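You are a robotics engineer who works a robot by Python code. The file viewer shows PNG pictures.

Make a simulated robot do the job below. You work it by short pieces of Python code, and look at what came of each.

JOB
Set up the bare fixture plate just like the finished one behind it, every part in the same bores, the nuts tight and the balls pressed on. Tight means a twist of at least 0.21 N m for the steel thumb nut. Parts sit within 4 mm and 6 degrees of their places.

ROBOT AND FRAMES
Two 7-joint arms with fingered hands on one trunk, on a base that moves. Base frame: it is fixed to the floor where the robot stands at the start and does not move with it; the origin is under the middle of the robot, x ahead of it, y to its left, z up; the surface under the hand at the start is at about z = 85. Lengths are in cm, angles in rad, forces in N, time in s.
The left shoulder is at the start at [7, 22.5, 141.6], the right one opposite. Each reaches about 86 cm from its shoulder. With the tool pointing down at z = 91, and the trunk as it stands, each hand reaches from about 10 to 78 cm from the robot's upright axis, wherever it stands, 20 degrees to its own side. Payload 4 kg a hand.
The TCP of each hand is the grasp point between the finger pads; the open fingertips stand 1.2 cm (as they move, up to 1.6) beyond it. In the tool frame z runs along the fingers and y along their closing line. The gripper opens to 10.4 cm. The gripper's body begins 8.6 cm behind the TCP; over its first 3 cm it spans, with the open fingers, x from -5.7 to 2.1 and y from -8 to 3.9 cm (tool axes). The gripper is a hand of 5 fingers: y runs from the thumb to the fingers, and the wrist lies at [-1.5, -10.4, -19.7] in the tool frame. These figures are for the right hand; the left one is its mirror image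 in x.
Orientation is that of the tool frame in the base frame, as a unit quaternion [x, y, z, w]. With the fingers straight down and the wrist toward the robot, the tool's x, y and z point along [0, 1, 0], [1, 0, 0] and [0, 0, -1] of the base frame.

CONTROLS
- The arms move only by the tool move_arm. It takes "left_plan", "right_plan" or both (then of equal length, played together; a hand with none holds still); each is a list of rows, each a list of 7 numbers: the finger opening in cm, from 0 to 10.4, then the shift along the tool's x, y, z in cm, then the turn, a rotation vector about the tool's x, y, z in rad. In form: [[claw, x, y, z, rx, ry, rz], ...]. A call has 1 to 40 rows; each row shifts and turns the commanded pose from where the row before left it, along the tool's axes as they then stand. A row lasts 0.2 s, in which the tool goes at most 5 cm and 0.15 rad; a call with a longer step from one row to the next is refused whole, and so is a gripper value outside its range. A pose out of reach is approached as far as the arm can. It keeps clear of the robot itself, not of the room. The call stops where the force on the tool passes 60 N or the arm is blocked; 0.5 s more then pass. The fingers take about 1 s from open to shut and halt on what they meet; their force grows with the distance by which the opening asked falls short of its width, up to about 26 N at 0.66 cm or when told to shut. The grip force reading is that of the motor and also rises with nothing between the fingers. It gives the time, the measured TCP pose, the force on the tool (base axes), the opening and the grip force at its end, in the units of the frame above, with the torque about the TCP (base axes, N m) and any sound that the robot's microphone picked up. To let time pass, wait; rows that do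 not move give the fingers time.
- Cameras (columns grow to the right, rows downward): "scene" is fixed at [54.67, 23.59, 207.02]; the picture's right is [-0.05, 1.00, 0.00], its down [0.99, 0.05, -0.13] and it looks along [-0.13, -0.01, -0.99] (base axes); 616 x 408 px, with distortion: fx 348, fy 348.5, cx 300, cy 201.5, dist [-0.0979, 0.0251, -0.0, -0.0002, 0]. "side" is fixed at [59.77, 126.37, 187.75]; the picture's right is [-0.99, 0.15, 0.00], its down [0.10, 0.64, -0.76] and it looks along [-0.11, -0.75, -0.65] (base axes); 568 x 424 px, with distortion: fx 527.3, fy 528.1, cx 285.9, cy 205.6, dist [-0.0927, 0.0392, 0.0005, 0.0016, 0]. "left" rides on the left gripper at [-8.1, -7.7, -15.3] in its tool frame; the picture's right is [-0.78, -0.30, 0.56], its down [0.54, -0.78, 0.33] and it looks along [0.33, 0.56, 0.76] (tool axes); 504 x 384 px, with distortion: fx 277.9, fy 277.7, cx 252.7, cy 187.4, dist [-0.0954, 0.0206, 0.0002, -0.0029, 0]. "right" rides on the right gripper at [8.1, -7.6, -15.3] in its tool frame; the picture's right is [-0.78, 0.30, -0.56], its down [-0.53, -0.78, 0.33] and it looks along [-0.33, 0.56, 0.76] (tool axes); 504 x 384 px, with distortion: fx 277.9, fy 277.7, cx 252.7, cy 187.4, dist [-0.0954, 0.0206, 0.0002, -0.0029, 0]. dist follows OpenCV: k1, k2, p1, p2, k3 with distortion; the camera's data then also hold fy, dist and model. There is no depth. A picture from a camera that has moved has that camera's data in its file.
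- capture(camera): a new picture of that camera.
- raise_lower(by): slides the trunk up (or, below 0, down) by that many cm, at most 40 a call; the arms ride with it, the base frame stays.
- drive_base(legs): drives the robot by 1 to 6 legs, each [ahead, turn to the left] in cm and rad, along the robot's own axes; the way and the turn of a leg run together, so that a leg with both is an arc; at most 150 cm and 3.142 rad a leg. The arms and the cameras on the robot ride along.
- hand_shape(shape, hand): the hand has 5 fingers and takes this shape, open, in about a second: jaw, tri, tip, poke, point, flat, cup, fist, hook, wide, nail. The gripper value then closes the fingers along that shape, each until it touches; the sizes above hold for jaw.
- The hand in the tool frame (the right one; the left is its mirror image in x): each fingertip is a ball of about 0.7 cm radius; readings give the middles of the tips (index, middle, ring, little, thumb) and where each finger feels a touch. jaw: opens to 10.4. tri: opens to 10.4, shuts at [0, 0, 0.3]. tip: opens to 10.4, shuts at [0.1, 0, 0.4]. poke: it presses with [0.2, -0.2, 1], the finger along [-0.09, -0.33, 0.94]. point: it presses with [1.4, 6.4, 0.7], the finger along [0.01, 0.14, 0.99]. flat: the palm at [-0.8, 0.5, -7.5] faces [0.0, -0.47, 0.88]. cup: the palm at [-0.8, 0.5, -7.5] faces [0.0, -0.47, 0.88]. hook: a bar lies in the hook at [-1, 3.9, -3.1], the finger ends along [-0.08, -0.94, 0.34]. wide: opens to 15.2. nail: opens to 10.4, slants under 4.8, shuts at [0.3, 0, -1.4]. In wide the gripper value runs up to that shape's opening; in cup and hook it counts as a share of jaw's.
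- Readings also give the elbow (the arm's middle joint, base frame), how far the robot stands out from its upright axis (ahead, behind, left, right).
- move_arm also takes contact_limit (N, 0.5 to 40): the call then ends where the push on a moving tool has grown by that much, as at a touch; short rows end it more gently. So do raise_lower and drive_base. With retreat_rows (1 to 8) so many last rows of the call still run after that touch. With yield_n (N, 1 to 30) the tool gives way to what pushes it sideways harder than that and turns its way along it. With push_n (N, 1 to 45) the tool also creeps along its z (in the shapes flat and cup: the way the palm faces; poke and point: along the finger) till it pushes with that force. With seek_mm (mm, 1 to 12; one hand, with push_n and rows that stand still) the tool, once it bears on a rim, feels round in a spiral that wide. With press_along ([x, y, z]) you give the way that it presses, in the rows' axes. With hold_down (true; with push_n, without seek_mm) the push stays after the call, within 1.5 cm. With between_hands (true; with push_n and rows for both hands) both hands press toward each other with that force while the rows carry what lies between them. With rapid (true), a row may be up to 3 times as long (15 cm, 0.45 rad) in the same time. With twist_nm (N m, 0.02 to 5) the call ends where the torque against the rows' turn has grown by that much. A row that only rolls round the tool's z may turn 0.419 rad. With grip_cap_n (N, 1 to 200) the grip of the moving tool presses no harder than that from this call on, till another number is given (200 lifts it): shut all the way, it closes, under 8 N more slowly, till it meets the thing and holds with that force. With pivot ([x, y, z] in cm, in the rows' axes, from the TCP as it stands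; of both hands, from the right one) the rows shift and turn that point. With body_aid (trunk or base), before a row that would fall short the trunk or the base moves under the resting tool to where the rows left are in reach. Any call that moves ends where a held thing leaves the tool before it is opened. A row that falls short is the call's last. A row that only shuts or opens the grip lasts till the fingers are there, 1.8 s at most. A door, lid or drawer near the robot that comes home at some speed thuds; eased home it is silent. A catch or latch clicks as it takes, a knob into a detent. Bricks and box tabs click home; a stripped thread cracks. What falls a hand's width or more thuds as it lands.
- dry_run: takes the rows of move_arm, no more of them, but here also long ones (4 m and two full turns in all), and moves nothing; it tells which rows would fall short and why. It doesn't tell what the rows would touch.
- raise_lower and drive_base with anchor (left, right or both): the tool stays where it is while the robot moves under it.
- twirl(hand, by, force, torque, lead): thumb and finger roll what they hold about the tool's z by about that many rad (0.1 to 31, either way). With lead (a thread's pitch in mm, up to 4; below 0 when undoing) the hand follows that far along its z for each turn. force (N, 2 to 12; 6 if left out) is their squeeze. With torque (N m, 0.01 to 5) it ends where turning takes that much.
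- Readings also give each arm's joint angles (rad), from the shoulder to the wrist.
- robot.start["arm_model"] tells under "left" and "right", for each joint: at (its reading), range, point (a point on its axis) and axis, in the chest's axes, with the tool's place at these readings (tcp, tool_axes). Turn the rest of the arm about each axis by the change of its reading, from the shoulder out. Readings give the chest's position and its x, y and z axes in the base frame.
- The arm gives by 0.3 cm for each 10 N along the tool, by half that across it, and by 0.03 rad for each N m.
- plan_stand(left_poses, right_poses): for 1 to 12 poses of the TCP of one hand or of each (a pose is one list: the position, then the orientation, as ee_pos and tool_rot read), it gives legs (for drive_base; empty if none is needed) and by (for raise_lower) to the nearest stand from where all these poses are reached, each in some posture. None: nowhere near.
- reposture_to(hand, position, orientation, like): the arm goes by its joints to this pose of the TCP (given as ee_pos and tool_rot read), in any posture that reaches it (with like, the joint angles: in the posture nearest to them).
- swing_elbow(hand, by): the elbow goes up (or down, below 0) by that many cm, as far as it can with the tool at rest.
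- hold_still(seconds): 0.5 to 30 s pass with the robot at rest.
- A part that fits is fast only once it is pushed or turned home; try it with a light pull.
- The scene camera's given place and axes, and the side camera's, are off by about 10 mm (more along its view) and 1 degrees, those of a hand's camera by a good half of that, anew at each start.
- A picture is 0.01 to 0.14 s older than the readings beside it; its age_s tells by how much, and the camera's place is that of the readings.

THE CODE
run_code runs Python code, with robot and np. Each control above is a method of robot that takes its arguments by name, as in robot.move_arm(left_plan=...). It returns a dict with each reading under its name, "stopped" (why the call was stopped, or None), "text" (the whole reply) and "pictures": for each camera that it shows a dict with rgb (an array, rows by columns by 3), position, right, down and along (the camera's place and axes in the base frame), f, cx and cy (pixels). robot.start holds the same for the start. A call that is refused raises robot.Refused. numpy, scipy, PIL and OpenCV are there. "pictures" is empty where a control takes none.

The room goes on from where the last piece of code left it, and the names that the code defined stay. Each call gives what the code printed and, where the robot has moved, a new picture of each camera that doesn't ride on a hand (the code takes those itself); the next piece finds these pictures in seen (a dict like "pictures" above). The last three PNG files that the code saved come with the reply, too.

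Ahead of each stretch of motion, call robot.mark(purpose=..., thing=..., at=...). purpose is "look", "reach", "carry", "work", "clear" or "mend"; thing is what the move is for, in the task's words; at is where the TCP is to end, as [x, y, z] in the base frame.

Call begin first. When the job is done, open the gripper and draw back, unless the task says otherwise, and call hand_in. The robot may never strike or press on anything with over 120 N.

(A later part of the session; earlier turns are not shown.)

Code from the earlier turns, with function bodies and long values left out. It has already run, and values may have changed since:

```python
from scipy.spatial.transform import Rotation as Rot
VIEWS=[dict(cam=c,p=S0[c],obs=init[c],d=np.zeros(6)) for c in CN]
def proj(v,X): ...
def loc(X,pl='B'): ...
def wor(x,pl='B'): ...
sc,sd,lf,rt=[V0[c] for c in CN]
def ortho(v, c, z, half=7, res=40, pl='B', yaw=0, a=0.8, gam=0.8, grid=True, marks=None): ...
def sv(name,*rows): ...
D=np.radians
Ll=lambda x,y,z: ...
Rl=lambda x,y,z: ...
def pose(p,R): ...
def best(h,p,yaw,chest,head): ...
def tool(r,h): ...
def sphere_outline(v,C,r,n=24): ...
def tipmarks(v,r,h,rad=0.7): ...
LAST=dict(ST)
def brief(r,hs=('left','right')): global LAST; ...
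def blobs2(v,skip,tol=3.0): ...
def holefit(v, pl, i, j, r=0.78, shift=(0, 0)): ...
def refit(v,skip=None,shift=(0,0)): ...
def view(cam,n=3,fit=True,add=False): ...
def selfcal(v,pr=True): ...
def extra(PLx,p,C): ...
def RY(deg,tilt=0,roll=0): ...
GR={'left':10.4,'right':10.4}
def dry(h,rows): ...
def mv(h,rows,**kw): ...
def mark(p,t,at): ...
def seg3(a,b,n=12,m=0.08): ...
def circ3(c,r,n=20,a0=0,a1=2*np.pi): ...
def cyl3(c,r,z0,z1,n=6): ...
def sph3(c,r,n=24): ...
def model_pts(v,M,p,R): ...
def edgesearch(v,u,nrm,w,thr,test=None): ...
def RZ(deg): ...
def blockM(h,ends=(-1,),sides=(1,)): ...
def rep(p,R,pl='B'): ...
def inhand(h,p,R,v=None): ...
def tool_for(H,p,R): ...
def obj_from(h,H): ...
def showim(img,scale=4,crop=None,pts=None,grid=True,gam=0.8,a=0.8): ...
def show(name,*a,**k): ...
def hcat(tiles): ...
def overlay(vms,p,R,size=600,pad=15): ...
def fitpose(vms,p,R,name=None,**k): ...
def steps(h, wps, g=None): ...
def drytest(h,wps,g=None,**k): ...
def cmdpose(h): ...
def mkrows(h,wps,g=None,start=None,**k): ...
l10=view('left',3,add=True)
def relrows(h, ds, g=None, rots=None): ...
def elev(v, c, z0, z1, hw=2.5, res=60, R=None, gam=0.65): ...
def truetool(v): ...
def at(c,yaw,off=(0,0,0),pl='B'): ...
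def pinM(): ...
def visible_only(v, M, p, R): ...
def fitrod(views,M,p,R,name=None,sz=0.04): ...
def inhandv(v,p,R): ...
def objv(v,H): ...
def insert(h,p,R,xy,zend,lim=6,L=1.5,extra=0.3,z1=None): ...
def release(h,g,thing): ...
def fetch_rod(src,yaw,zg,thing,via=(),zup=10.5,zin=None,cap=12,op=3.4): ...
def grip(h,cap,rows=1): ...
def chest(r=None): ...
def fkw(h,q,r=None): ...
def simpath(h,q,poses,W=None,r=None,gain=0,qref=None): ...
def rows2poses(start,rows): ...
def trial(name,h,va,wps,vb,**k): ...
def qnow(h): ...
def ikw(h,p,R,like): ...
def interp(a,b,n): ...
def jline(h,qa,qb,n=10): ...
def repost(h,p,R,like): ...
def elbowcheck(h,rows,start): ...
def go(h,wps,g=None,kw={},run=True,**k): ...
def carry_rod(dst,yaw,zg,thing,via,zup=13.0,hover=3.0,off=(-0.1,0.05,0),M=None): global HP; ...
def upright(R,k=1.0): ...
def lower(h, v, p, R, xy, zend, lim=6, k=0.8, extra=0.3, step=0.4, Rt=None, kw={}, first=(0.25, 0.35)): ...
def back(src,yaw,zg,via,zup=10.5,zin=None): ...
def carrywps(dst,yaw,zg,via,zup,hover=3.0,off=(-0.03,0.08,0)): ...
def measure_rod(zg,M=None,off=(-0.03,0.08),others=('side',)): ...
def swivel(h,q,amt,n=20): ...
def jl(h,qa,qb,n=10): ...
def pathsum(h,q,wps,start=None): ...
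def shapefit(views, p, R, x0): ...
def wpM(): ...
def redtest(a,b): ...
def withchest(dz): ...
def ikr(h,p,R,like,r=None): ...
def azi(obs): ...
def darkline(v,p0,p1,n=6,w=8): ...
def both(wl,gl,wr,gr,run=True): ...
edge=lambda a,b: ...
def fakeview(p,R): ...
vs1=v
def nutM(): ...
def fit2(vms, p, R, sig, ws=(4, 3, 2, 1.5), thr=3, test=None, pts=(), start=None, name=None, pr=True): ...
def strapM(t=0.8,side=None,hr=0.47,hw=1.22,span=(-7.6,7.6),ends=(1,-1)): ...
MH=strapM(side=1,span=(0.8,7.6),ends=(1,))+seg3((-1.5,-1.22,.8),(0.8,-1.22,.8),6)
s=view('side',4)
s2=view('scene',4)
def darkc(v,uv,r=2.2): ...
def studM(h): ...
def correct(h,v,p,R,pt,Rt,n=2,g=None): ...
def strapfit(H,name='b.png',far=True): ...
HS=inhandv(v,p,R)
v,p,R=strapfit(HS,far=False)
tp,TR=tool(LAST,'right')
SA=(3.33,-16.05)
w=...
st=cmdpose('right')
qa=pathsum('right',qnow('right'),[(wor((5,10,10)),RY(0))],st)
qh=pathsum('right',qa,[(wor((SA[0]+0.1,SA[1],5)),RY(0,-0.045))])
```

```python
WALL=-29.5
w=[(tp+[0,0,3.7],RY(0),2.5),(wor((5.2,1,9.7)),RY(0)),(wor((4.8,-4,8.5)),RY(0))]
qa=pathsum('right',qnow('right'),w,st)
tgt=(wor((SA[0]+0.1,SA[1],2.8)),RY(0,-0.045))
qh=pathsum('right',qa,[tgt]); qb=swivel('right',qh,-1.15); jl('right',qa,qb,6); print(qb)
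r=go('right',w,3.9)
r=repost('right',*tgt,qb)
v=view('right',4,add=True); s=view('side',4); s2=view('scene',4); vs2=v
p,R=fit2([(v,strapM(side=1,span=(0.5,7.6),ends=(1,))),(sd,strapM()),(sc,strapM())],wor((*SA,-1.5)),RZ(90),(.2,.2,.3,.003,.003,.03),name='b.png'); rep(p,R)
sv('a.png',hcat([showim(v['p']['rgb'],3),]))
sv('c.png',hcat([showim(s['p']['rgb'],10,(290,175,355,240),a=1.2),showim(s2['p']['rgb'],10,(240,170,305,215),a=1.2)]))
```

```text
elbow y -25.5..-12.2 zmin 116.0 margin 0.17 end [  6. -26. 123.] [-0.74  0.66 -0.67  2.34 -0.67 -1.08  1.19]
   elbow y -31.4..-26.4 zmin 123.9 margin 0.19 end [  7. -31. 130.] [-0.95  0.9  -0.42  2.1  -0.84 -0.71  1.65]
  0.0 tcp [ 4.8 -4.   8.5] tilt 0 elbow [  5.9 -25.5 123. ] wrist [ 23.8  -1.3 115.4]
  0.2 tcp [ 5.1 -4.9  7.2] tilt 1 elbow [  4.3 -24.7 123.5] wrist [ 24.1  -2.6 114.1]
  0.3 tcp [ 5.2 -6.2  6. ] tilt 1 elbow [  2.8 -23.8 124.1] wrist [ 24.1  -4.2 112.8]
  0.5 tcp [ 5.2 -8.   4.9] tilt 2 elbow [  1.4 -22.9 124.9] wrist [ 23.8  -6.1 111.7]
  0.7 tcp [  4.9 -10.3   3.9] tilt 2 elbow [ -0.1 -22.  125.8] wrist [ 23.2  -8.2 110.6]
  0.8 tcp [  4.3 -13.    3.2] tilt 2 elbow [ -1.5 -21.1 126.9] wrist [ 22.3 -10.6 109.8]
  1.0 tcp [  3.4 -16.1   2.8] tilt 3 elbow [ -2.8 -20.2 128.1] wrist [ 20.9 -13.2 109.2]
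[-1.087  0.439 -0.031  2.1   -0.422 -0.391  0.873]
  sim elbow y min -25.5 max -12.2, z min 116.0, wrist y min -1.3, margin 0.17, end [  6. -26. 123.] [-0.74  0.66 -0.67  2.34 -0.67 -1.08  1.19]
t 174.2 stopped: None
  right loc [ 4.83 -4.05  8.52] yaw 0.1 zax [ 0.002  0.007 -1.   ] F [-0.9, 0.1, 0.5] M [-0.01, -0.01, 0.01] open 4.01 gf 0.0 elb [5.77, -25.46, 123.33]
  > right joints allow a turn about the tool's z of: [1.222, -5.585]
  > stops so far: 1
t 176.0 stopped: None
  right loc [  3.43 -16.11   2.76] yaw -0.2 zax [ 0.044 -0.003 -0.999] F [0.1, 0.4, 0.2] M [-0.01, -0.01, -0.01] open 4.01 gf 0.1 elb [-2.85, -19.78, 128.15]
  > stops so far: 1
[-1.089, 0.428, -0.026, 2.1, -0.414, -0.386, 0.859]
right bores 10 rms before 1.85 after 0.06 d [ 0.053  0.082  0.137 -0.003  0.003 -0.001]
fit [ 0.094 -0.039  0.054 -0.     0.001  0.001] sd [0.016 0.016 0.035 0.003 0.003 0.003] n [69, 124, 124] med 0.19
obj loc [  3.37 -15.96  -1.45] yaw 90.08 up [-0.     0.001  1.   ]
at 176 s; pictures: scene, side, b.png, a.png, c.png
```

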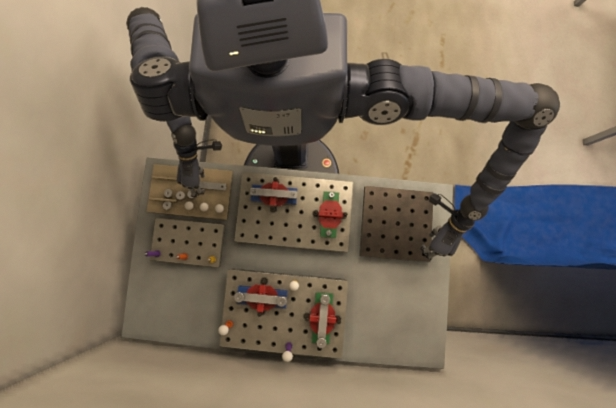

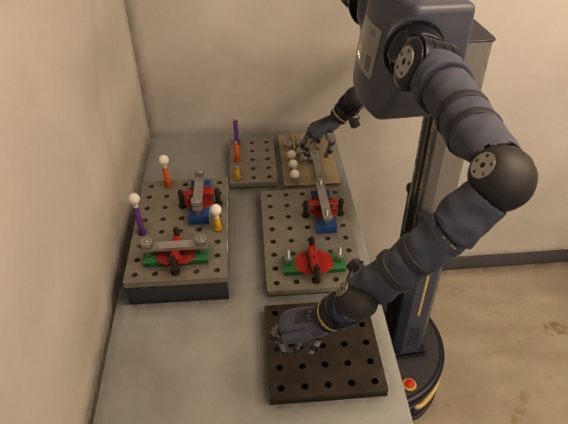

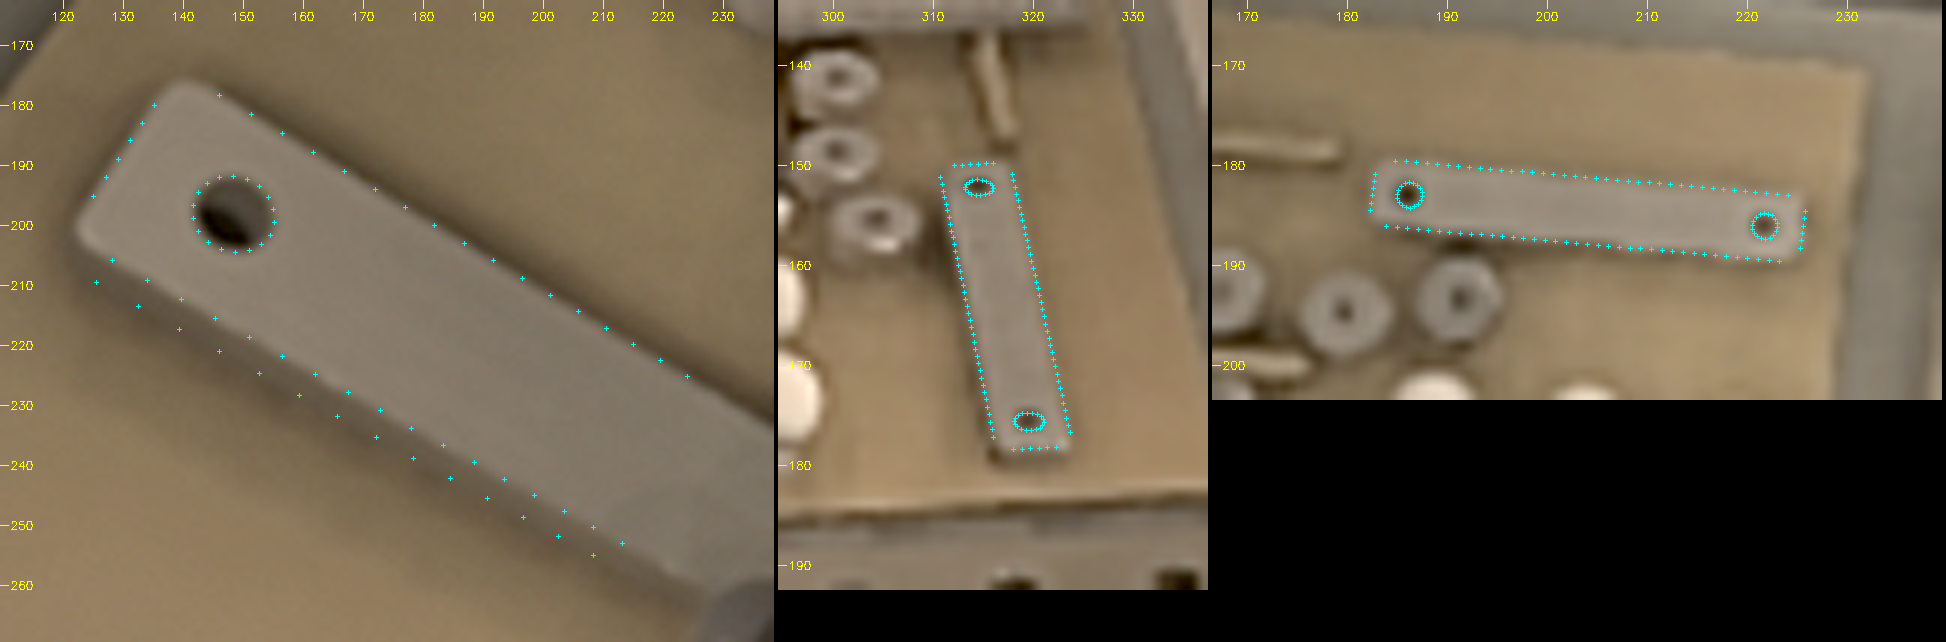

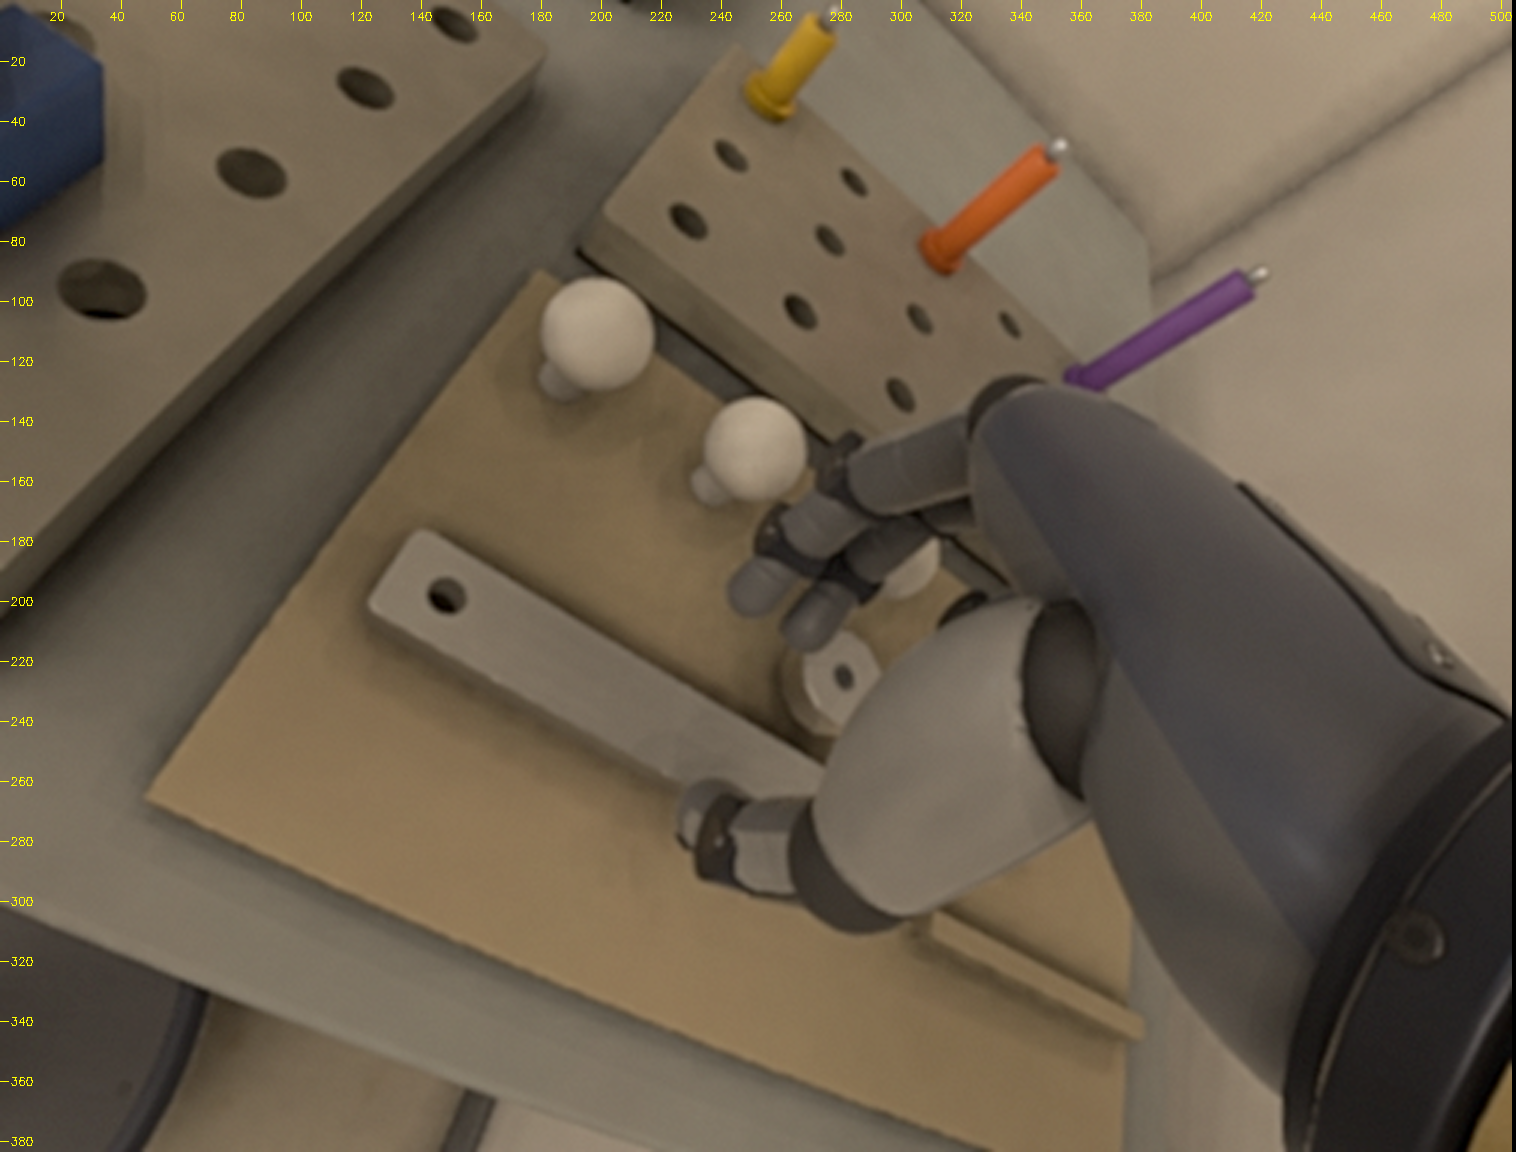

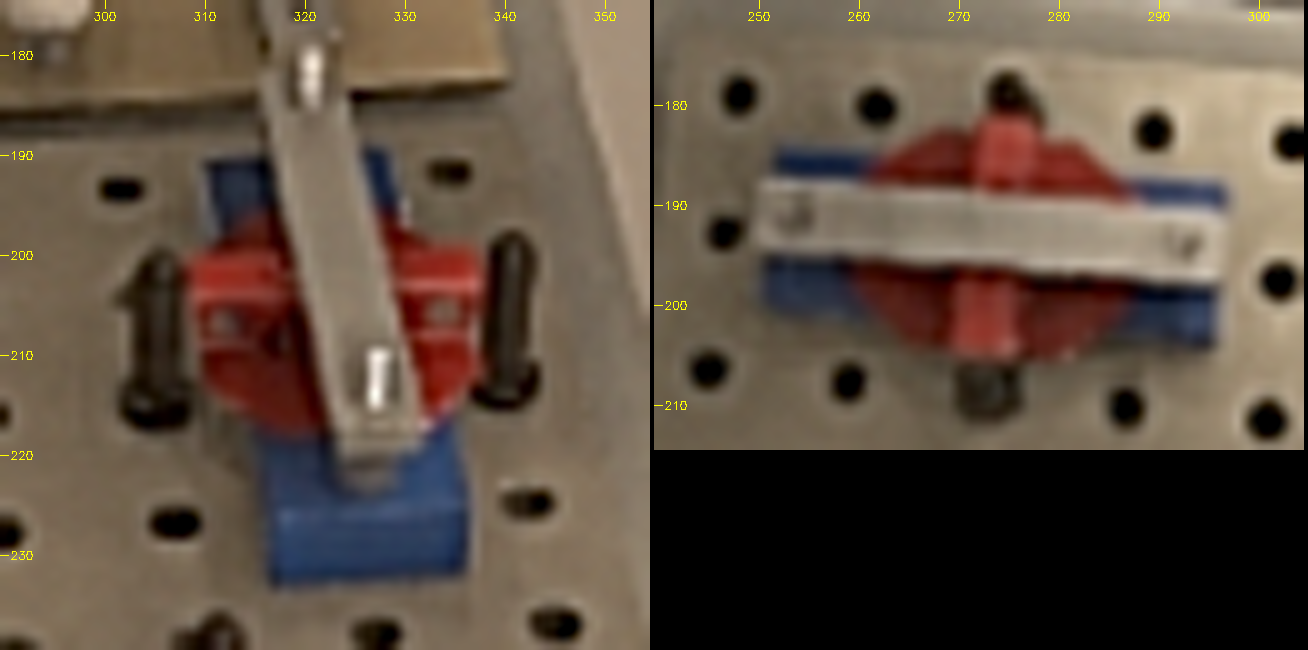

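```python
tp,TR=truetool(v); e=loc(p)-loc(tp); print(e)
r=mv('right',relrows('right',[(e[0]+0.12,e[1],-0.8),(0,0,-0.9),(0,0,-0.7),(0,0,-0.4)]+[(0,0,-0.15)]*6),contact_limit=2.5)
grip('right',16)
mark('carry','strap',wor((10,30,4.5)))
r=mv('right',[[0,0,0,-d,0,0,0] for d in (0.3,0.7,0.9,0.6)])
print(r['right_fingertips'])
v=view('right',3); s=view('side',3); s2=view('scene',3)
tp,TR=truetool(v)
p,R=fit2([(v,MH),(s,strapM(span=(1,7.6),ends=(1,))),(s2,strapM(span=(2,7.6),ends=(1,)))],tp+TR@[0,-0.15,1.05],RZ(90),(.15,.1,.1,.05,.05,.06),ws=(7,4,2,1.5),name='b.png'); rep(p,R); HS=inhandv(v,p,R); print(HS)
```

```text
[-0.067  0.357 -4.129]
t 178.5 stopped: stopped in row 8 (right hand): the force on the tool changed by as much as was asked; the commanded pose now lies on the row's line, as far along as the tool got
  right loc [  3.38 -15.64  -0.23] yaw -0.2 zax [ 0.044 -0.003 -0.999] F [-0.3, 0.0, 2.5] M [0.01, 0.03, -0.04] open 3.9 gf 0.0 elb [-2.36, -18.27, 125.98]
  > right_touch: [-, -, -, -, [0.4, -3.1, 1.28]]
  > right joints allow a turn about the tool's z of: [0.524, -1.222]
  > stops so far: 1
  > stopped in row 8 (right hand): the force on the tool changed by as much as was asked; the commanded pose now lies on the row's line, as far along as the tool got
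t 179.8 stopped: None
  right loc [  3.51 -15.58  -0.24] yaw -0.2 zax [ 0.044 -0.003 -0.999] F [0.2, 0.4, 0.5] M [0.02, 0.01, 0.02] open 1.96 gf 15.9 elb [-2.45, -17.98, 126.11]
  > left_mean force: [0.01, -0.1, 0.12]
  > right_mean force: [-0.35, -0.07, 1.8]
  > right_touch: [[0.95, 1.1, 0.43], [-0.83, 1.1, 0.4], -, -, [-0.01, -1.31, 0.36]]
  > right joints allow a turn about the tool's z of: [0.524, -1.222]
  > stops so far: 1
[[0.92, 1.66, 0.4], [-0.8, 1.58, 0.39], [-2.51, -0.79, -5.7], [-3.66, -0.83, -6.33], [-0.1, -1.86, 0.18]]
t 181.1 stopped: None
  right loc [  3.29 -15.62   2.18] yaw -0.3 zax [ 0.045 -0.004 -0.999] F [-0.9, 0.5, -0.2] M [0.02, 0.0, 0.02] open 1.93 gf 15.8 elb [-2.81, -19.21, 127.7]
  > right_touch: [[0.93, 1.21, 0.47], [-0.85, 1.2, 0.27], -, -, [-0.02, -1.21, 0.28]]
  > right joints allow a turn about the tool's z of: [0.698, -1.222]
  > stops so far: 1
[[0.92, 1.6, 0.41], [-0.99, 1.6, 0.4], [-2.55, -0.62, -6.3], [-3.65, -0.55, -6.97], [-0.04, -1.7, 0.26]]
right bores 9 rms before 0.80 after 0.04 d [ 0.005  0.046 -0.017 -0.001  0.003 -0.   ]
fit [-0.308 -0.023 -0.046  0.01   0.018 -0.029] sd [0.016 0.043 0.069 0.016 0.013 0.008] n [75, 55, 52] med 0.21
obj loc [  3.17 -16.01   1.1 ] yaw 88.32 up [0.011 0.018 1.   ]
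(array([-0.308, -0.128,  1.099]), array([[ 1.   ,  0.023,  0.014],
       [ 0.022, -0.998,  0.056],
       [ 0.015, -0.056, -0.998]]))
at 181 s; pictures: scene, side, b.png
```

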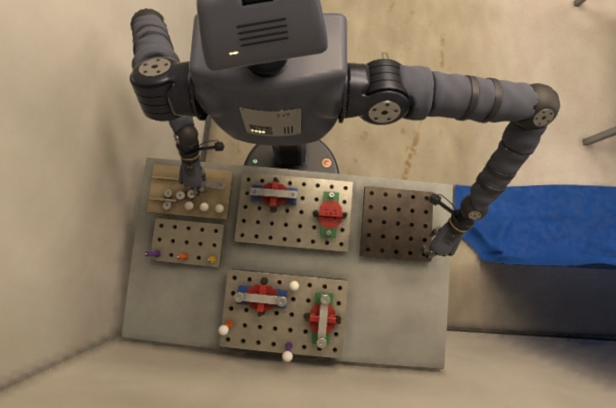

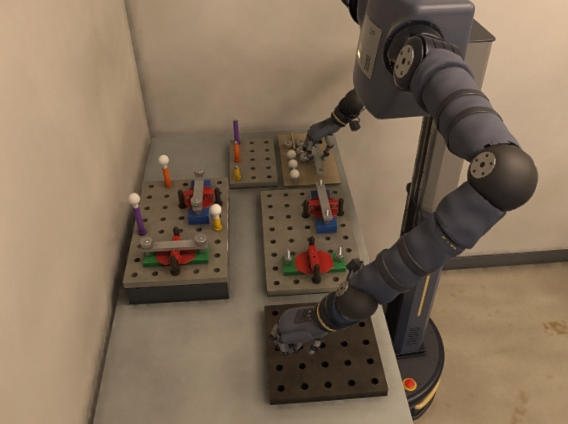

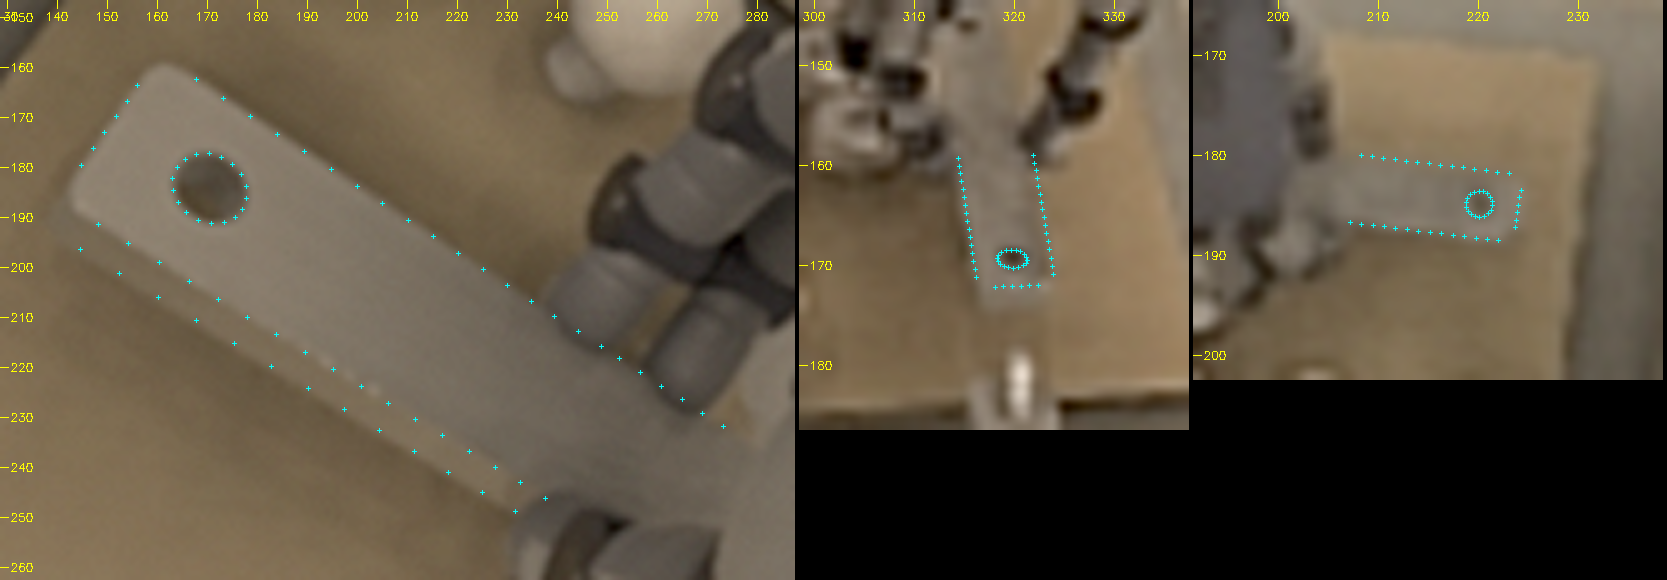

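```python
HS=(np.array([-0.31,-0.1,1.1]),Rot.from_rotvec([0,0,0.015]).as_matrix()@Rot.from_rotvec([0,-0.012,0]).as_matrix()@Rot.from_rotvec([-0.05,0,0]).as_matrix()@np.diag([1.,-1,-1])); print(HS[1])
c=tool_for(HS,wor((10.04,30.03,6.9)),RZ(180)); print(loc(c[0]),c[1][:,2])
w=[(wor((5,-15,7)),RY(3,-0.045),2.5),(wor((12,-5,10.2)),RY(22,-0.045),3.5),(wor((13,12,10.4)),RY(55,-0.045),3.5),(c[0]+RZ(0)@[0,-3,2.0],c[1],3.5),(c[0],c[1],1.2)]
r=go('right',w,wmax=0.11)
v=view('right',4,add=True); s=view('side',4); s2=view('scene',4)
p0,R0=objv(v,HS); rep(p0,R0)
hs=[p0+R0@[e*6.6,0,.8] for e in (1,-1)]
sv('a.png',hcat([showim(v['p']['rgb'],5,(110,130,300,310),proj(v,hs),gam=0.65)]))
sv('b.png',hcat([showim(s['p']['rgb'],11,(275,215,355,285),proj(s,hs),a=1.2),showim(s2['p']['rgb'],12,(305,180,355,245),proj(s2,hs),a=1.2)]))
```

```text
[[ 1.     0.014  0.013]
 [ 0.015 -0.999 -0.05 ]
 [ 0.012  0.05  -0.999]]
[ 9.742 30.18   7.998] [-0.015 -0.049 -0.999]
  sim elbow y min -27.1 max -5.3, z min 112.2, wrist y min -12.8, margin 0.05, end [ 33.  -5. 112.] [ 0.28  0.04 -1.22  1.68  0.46 -1.16 -0.28]
t 185.9 stopped: None
  right loc [ 9.84 30.33  8.12] yaw 90.9 zax [-0.015 -0.054 -0.998] F [-0.2, -0.2, -0.3] M [0.0, -0.02, 0.0] open 1.9 gf 15.9 elb [32.38, -5.02, 112.43]
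  > right_touch: [[0.87, 1.22, 0.37], [-0.85, 1.23, 0.39], -, -, [-0.01, -1.18, 0.31]]
  > right joints allow a turn about the tool's z of: [0.873, -1.222]
  > stops so far: 1
right bores 23 rms before 0.91 after 0.09 d [ 0.047  0.08  -0.079 -0.001  0.002  0.002]
obj loc [10.22 30.08  7.1 ] yaw 179.87 up [-0.001  0.004  1.   ]
at 186 s; pictures: scene, side, a.png, b.png
```

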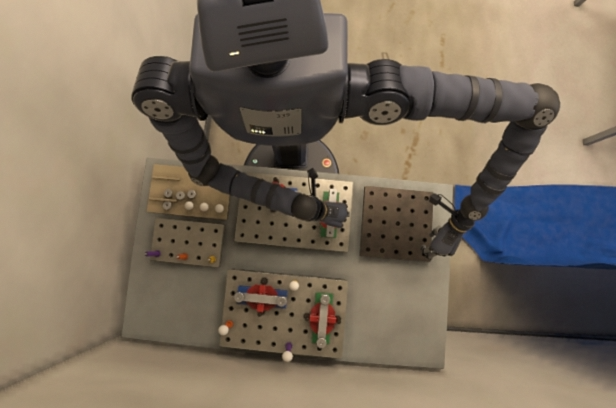

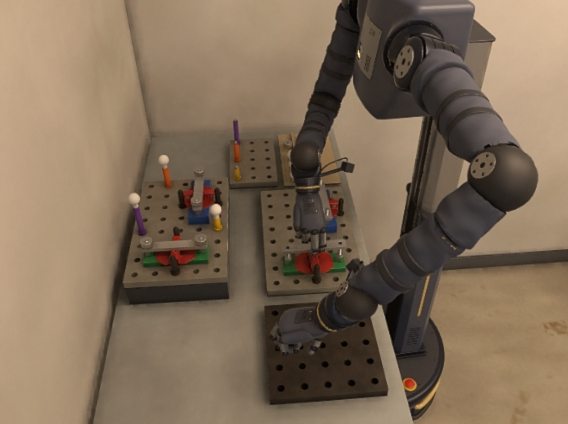

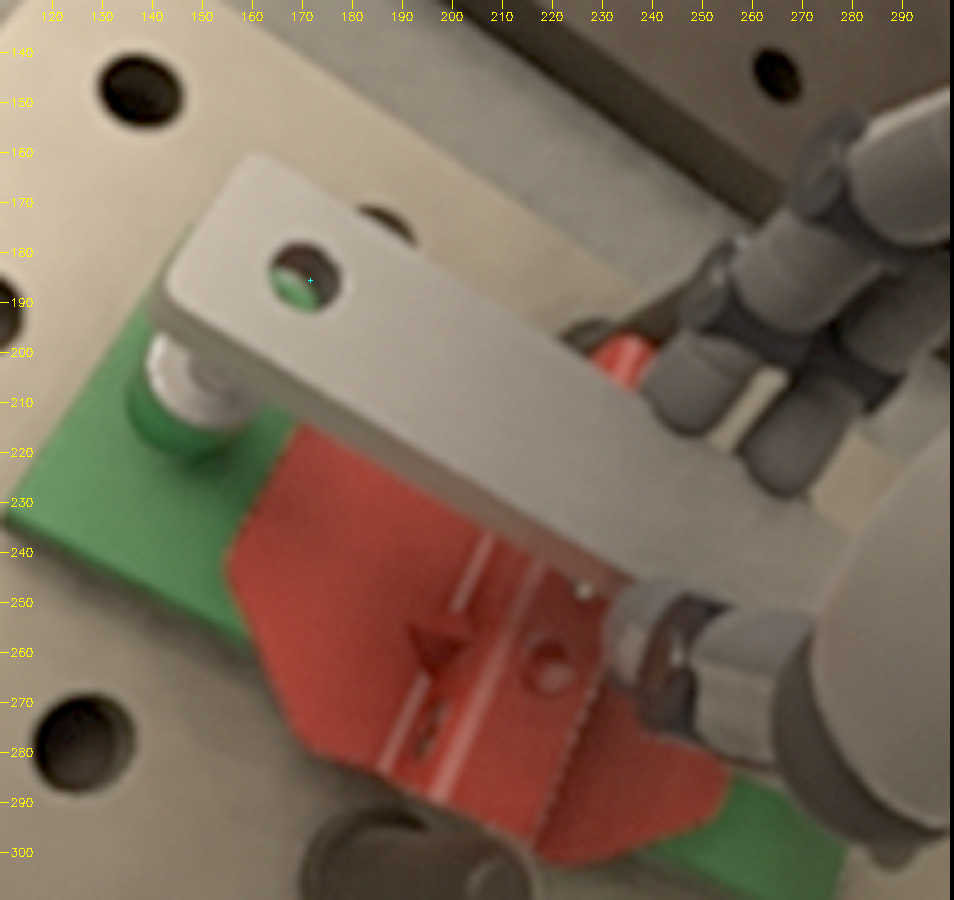

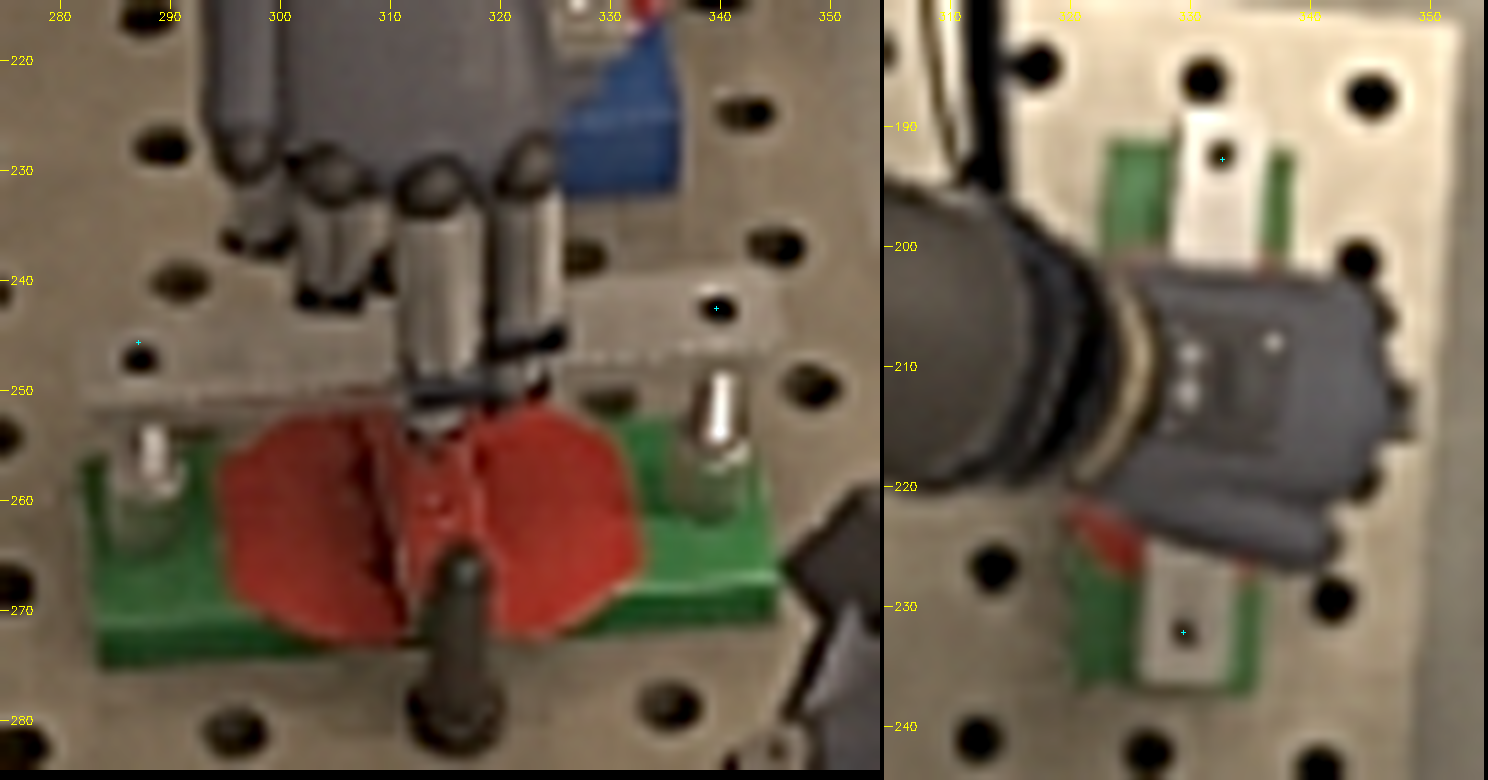

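```python
def strapfit2(H,name='b.png',vs=None):
    v,s,s2=vs or (view('right',4),view('side',4),view('scene',4)); p0,R0=objv(v,H)
    hs=[p0+R0@[e*6.6,0,.8] for e in (1,-1)]; us=proj(s,hs); uc=proj(s2,hs)
    pts=[(s,(e*6.6,0,.8),darkc(s,darkc(s,us[k],2.6),1.9),0.2) for k,e in enumerate((1,-1))]+[(s2,(e*6.6,0,.8),darkc(s2,uc[k],1.8),0.15) for k,e in enumerate((1,-1))]
    print([q[2] for q in pts])
    p,R=fit2([(v,MH),(s2,strapM(span=(4,7.6),ends=(1,))+strapM(span=(-7.6,-4.5),ends=(-1,)))],p0,R0,(.15,.15,.15,.03,.05,.04),pts=pts,name=name); rep(p,R)
    print('holes',loc(p+R@[6.6,0,0]),loc(p+R@[-6.6,0,0])); return v,p,R
v,p,R=strapfit2(HS,vs=(v,s,s2))
lg=[x for x in VIEWS if x['cam']=='left'][-1]
for vv,c in (([v],(3.4,30,0)),([lg],(3.4,30,0)),([l10 if False else s],(16.6,30,0)),([s],(3.4,30,0))):
    q,Q=fit2([(x,studM(1.6)) for x in vv],wor(c),RZ(0),(.1,.1,.02,.003,.003,.001),ws=(2,1.5),pr=False); rep(q,Q)
q,Q=fit2([(lg,blockM(1.6,(-1,),(-1,))),(v,blockM(1.6,(),(-1,))),(s,blockM(1.6,(),(1,)))],wor((10,30,0)),RZ(0),(.2,.2,.01,.002,.002,.02),ws=(2,1.5)); rep(q,Q)
```

```text
[array([339.914, 242.664]), array([287.217, 247.257]), array([332.638, 192.496]), array([329.505, 232.211])]
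fit [ 0.079  0.012 -0.218  0.082 -0.031  0.009] sd [0.013 0.02  0.035 0.017 0.006 0.003] n [74, 80] med 0.20
obj loc [10.14 30.07  6.88] yaw -179.73 up [0.03  0.086 0.996]
holes [ 3.545 30.035  7.089] [16.739 30.098  6.68 ]
obj loc [ 3.43 30.02  0.  ] yaw -0.00 up [0. 0. 1.]
obj loc [ 3.44 30.02 -0.  ] yaw -0.00 up [0.001 0.    1.   ]
obj loc [16.61 30.   -0.  ] yaw 0.00 up [-0.  0.  1.]
obj loc [ 3.48 30.08 -0.  ] yaw -0.00 up [0. 0. 1.]
fit [ 0.048  0.023 -0.002 -0.     0.     0.001] sd [0.011 0.011 0.01  0.002 0.002 0.002] n [86, 44, 79] med 0.38
obj loc [10.05 30.02 -0.  ] yaw 0.08 up [0. 0. 1.]
at 186 s; pictures: b.png
```

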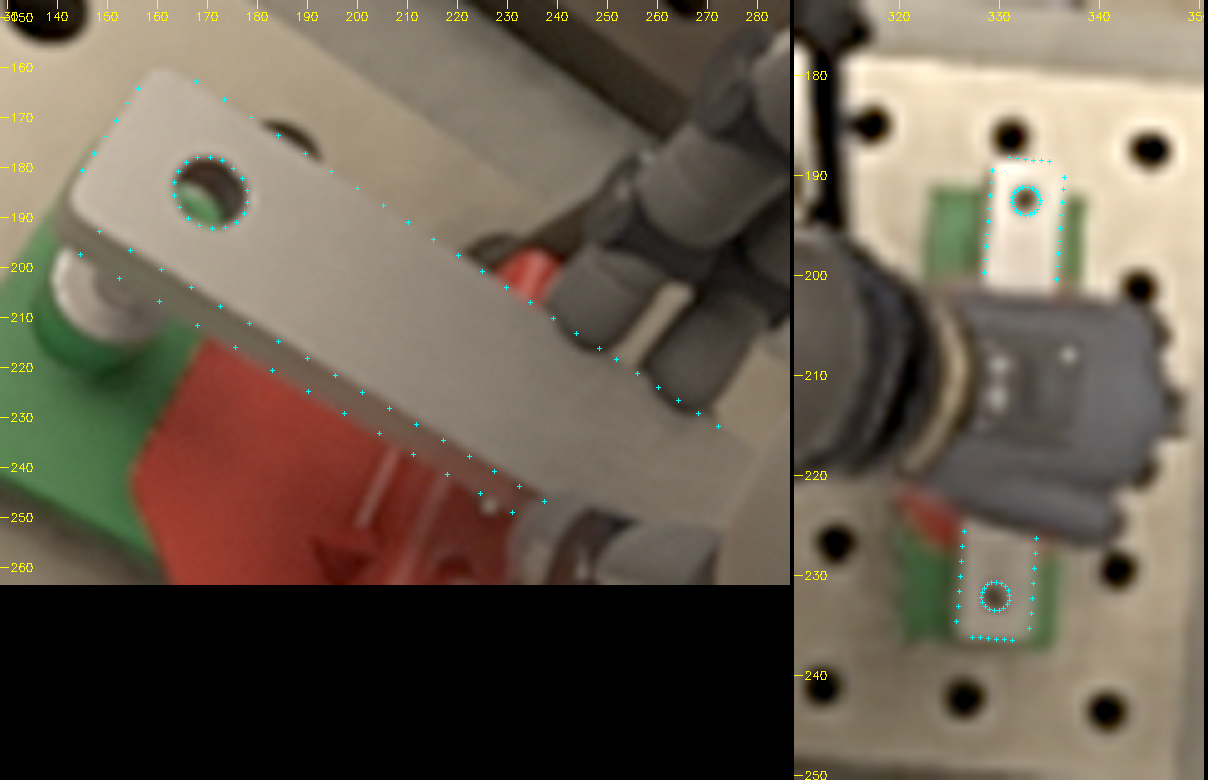

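```python
HS=inhandv(v,p,R)
Rt=RZ(0)@Rot.from_rotvec([-0.03,0.005,0]).as_matrix()@Rot.from_euler('z',D(180.05)).as_matrix()
def lower2(h,v,p,R,xy,Rt,zs,g=None):
    tp,TR=truetool(v); H=(TR.T@(p-tp),TR.T@R); a,A=tp,TR; rows=[]
    for z in zs:
        b,B=tool_for(H,wor((*xy,z)),Rt); rows.append([float(GR[h] if g is None else g),*map(float,A.T@(b-a)),*map(float,Rot.from_matrix(A.T@B).as_rotvec())]); a,A=b,B
    return rows
rows=lower2('right',v,p,R,(10.04,30.01),Rt,[6.75,6.6,6.45,6.25,6.0,5.65,5.25,4.85,4.45,4.1,3.85,3.6,3.4])
r=mv('right',rows,contact_limit=4)
v=view('right',3); s=view('side',3); s2=view('scene',3)
sv('a.png',hcat([showim(v['p']['rgb'],5,(110,130,300,310),gam=0.65),showim(s['p']['rgb'],10,(275,215,355,285),a=1.2)]))
```

```text
t 189.1 stopped: stopped in row 13 (right hand): the force on the tool changed by as much as was asked; the commanded pose now lies on the row's line, as far along as the tool got
  right loc [ 9.74 30.06  5.07] yaw 90.7 zax [ 0.014  0.004 -1.   ] F [0.0, 0.4, -0.1] M [0.04, 0.03, 0.04] open 1.9 gf 16.1 elb [31.34, -6.02, 111.73]
  > right_touch: [[0.96, 1.16, 0.43], [-0.88, 1.11, 0.35], -, -, [0.04, -1.31, 0.33]]
  > right joints allow a turn about the tool's z of: [0.873, -1.222]
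  > stops so far: 1
  > stopped in row 13 (right hand): the force on the tool changed by as much as was asked; the commanded pose now lies on the row's line, as far along as the tool got
right bores 21 rms before 1.17 after 0.10 d [ 0.069  0.09  -0.027 -0.001  0.002  0.001]
at 189 s; pictures: scene, side, a.png
```

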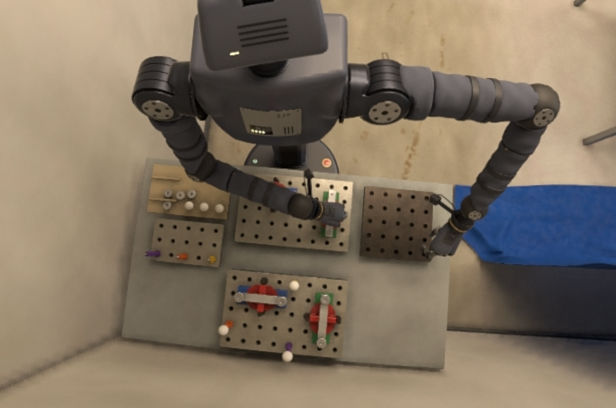

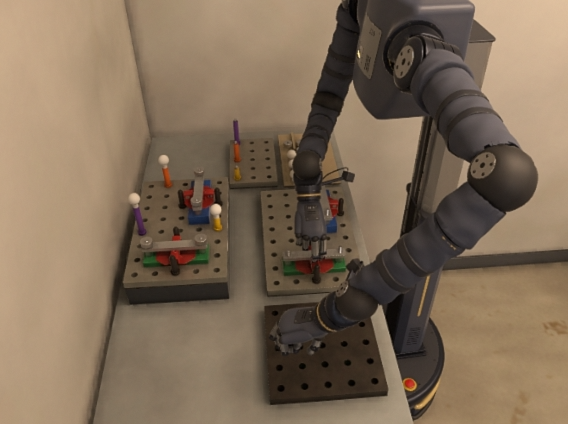

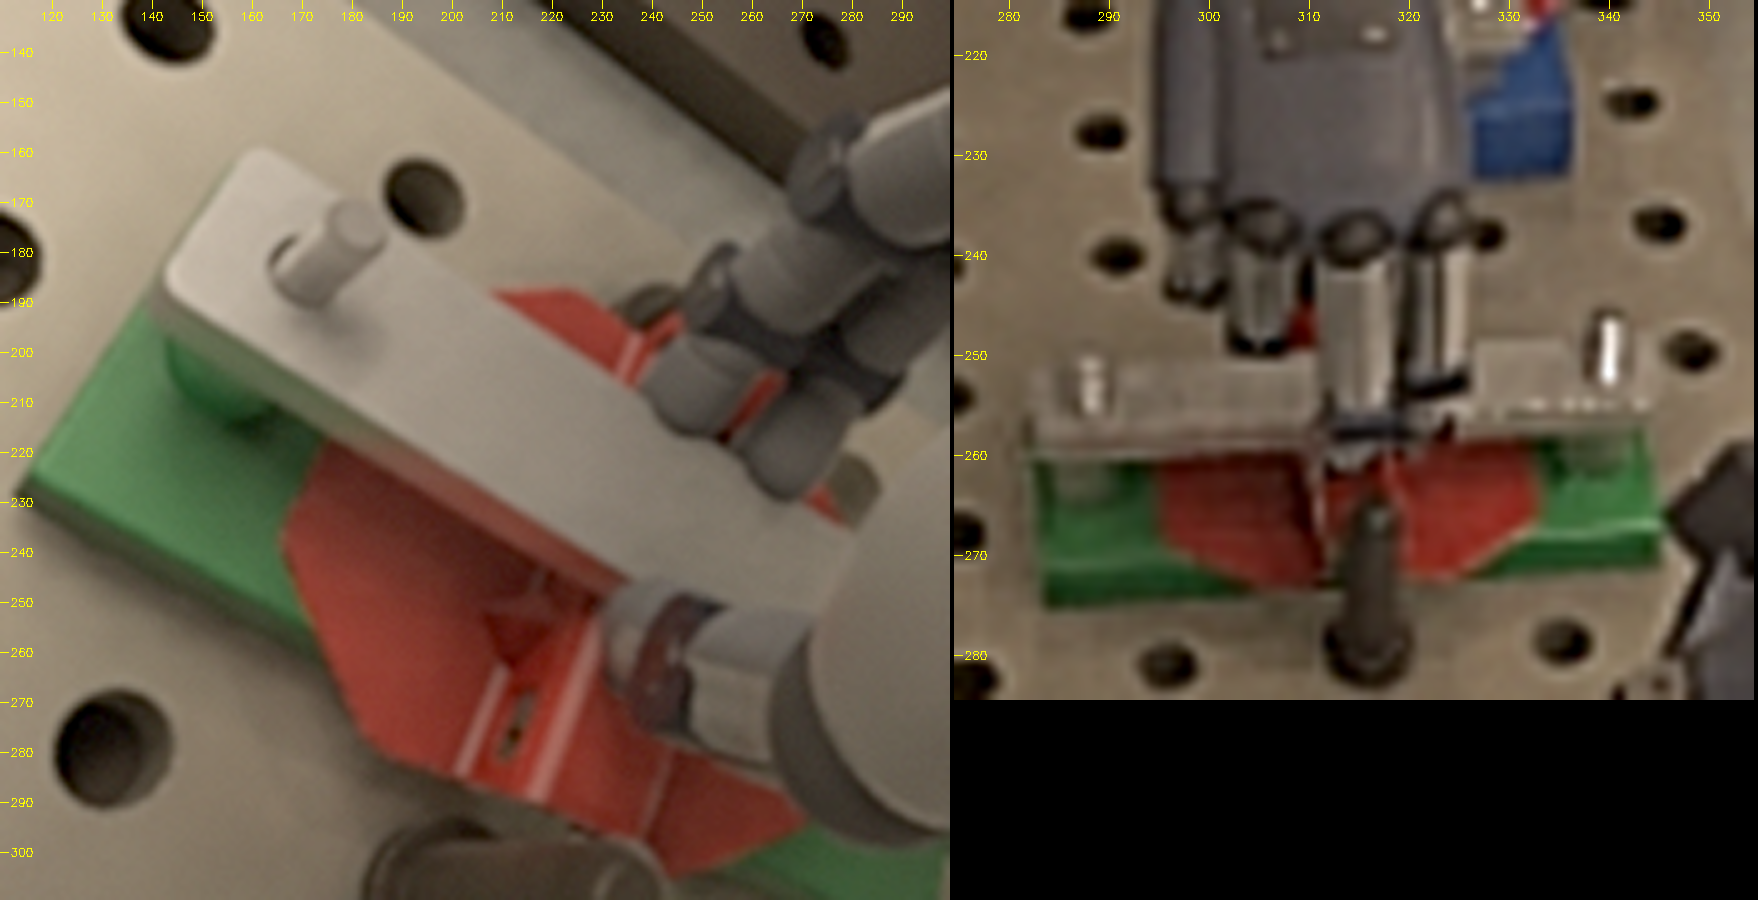

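```python
release('right',3.4,'strap')
NUT={1:(7.11,-19.93),2:(7.95,-24.17),3:(7.53,-28.72),4:(12.0,-28.6)}
st=cmdpose('right'); tp,TR=st
for via in ([(wor((14,12,10)),RY(30))],[(wor((20,12,9.5)),RY(10))],[(wor((18,15,9.5)),RY(0)),(wor((16,-8,8)),RY(-20))]):
  for n,yaw in ((2,10),(3,-90),(4,-90)):
    print(n,yaw,end=''); q=pathsum('right',qnow('right'),[(tp+[0,0,4.5],TR,3),*via,(wor((*NUT[n],6)),RY(yaw)),(wor((*NUT[n],0)),RY(yaw))],st)
```

```text
t 190.6 stopped: None
  right loc [ 9.73 30.02  5.06] yaw 90.7 zax [ 0.014  0.002 -1.   ] F [0.8, 0.5, 0.5] M [0.0, 0.0, 0.01] open 3.45 gf 0.1 elb [31.15, -6.36, 111.53]
  > left_mean force: [-0.14, -0.12, 0.13]
  > right_mean force: [-0.01, -0.14, 0.11]
  > right_touch: [-, [-0.57, 4.32, -0.17], -, -, -]
  > right joints allow a turn about the tool's z of: [0.873, -1.222]
  > stops so far: 1
2 10   elbow y -33.0..-6.4 zmin 111.3 margin 0.04 end [  6. -31. 130.] [-0.96  0.86 -0.08  1.88 -0.24 -0.25  1.  ]
3 -90   elbow y -15.6..-6.4 zmin 111.3 margin 0.23 end [  5.  -9. 116.] [-0.61  0.07  0.23  1.93 -0.47 -1.32  1.61]
4 -90   elbow y -15.4..-6.4 zmin 111.3 margin 0.25 end [  9.  -9. 114.] [-0.47  0.06  0.23  1.86 -0.49 -1.37  1.55]
2 10   elbow y -32.4..-6.4 zmin 111.0 margin 0.05 end [  6. -31. 129.] [-0.96  0.84 -0.07  1.88 -0.19 -0.25  0.93]
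3 -90   elbow y -10.5..-6.4 zmin 111.0 margin 0.29 end [  6.  -9. 116.] [-0.6   0.06  0.24  1.93 -0.48 -1.31  1.59]
4 -90   elbow y -10.5..-6.4 zmin 111.0 margin 0.32 end [ 10.  -8. 113.] [-0.47  0.05  0.24  1.86 -0.5  -1.36  1.54]
2 10   elbow y -32.4..-4.1 zmin 110.8 margin 0.05 end [  6. -31. 130.] [-0.96  0.85 -0.08  1.88 -0.23 -0.25  0.99]
3 -90   elbow y -15.9..-4.1 zmin 110.8 margin 0.27 end [  6.  -9. 116.] [-0.61  0.06  0.23  1.93 -0.48 -1.32  1.6 ]
4 -90   elbow y -15.9..-4.1 zmin 110.8 margin 0.28 end [  9.  -9. 114.] [-0.47  0.07  0.22  1.86 -0.49 -1.37  1.56]
at 191 s; pictures: scene, side
```

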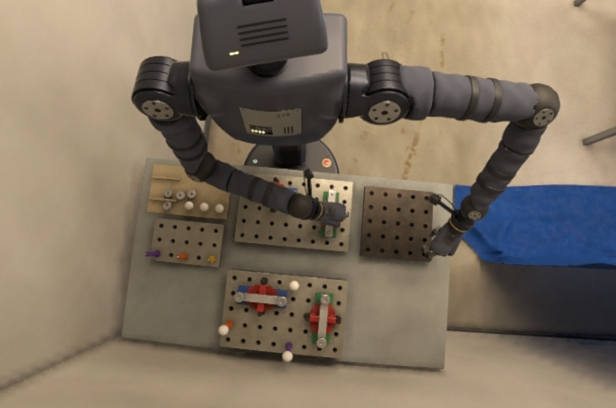

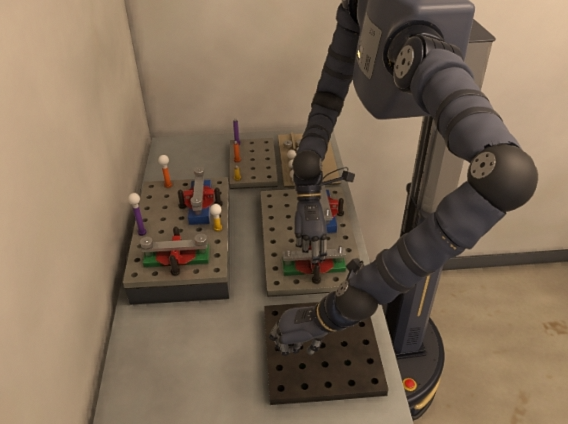

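```python
import inspect
s_=view('scene',3); d_=view('side',3)
show('a.png',s_['p']['rgb'],3,crop=(80,40,460,330))
show('b.png',d_['p']['rgb'],2)
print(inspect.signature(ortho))
sv('c.png',[ortho(vs1,(8,-22),0,half=10,res=40),ortho(vs2,(8,-22),0,half=10,res=40)])
```

```text
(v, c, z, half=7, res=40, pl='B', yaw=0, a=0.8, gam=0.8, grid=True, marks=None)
at 191 s; pictures: a.png, b.png, c.png
```

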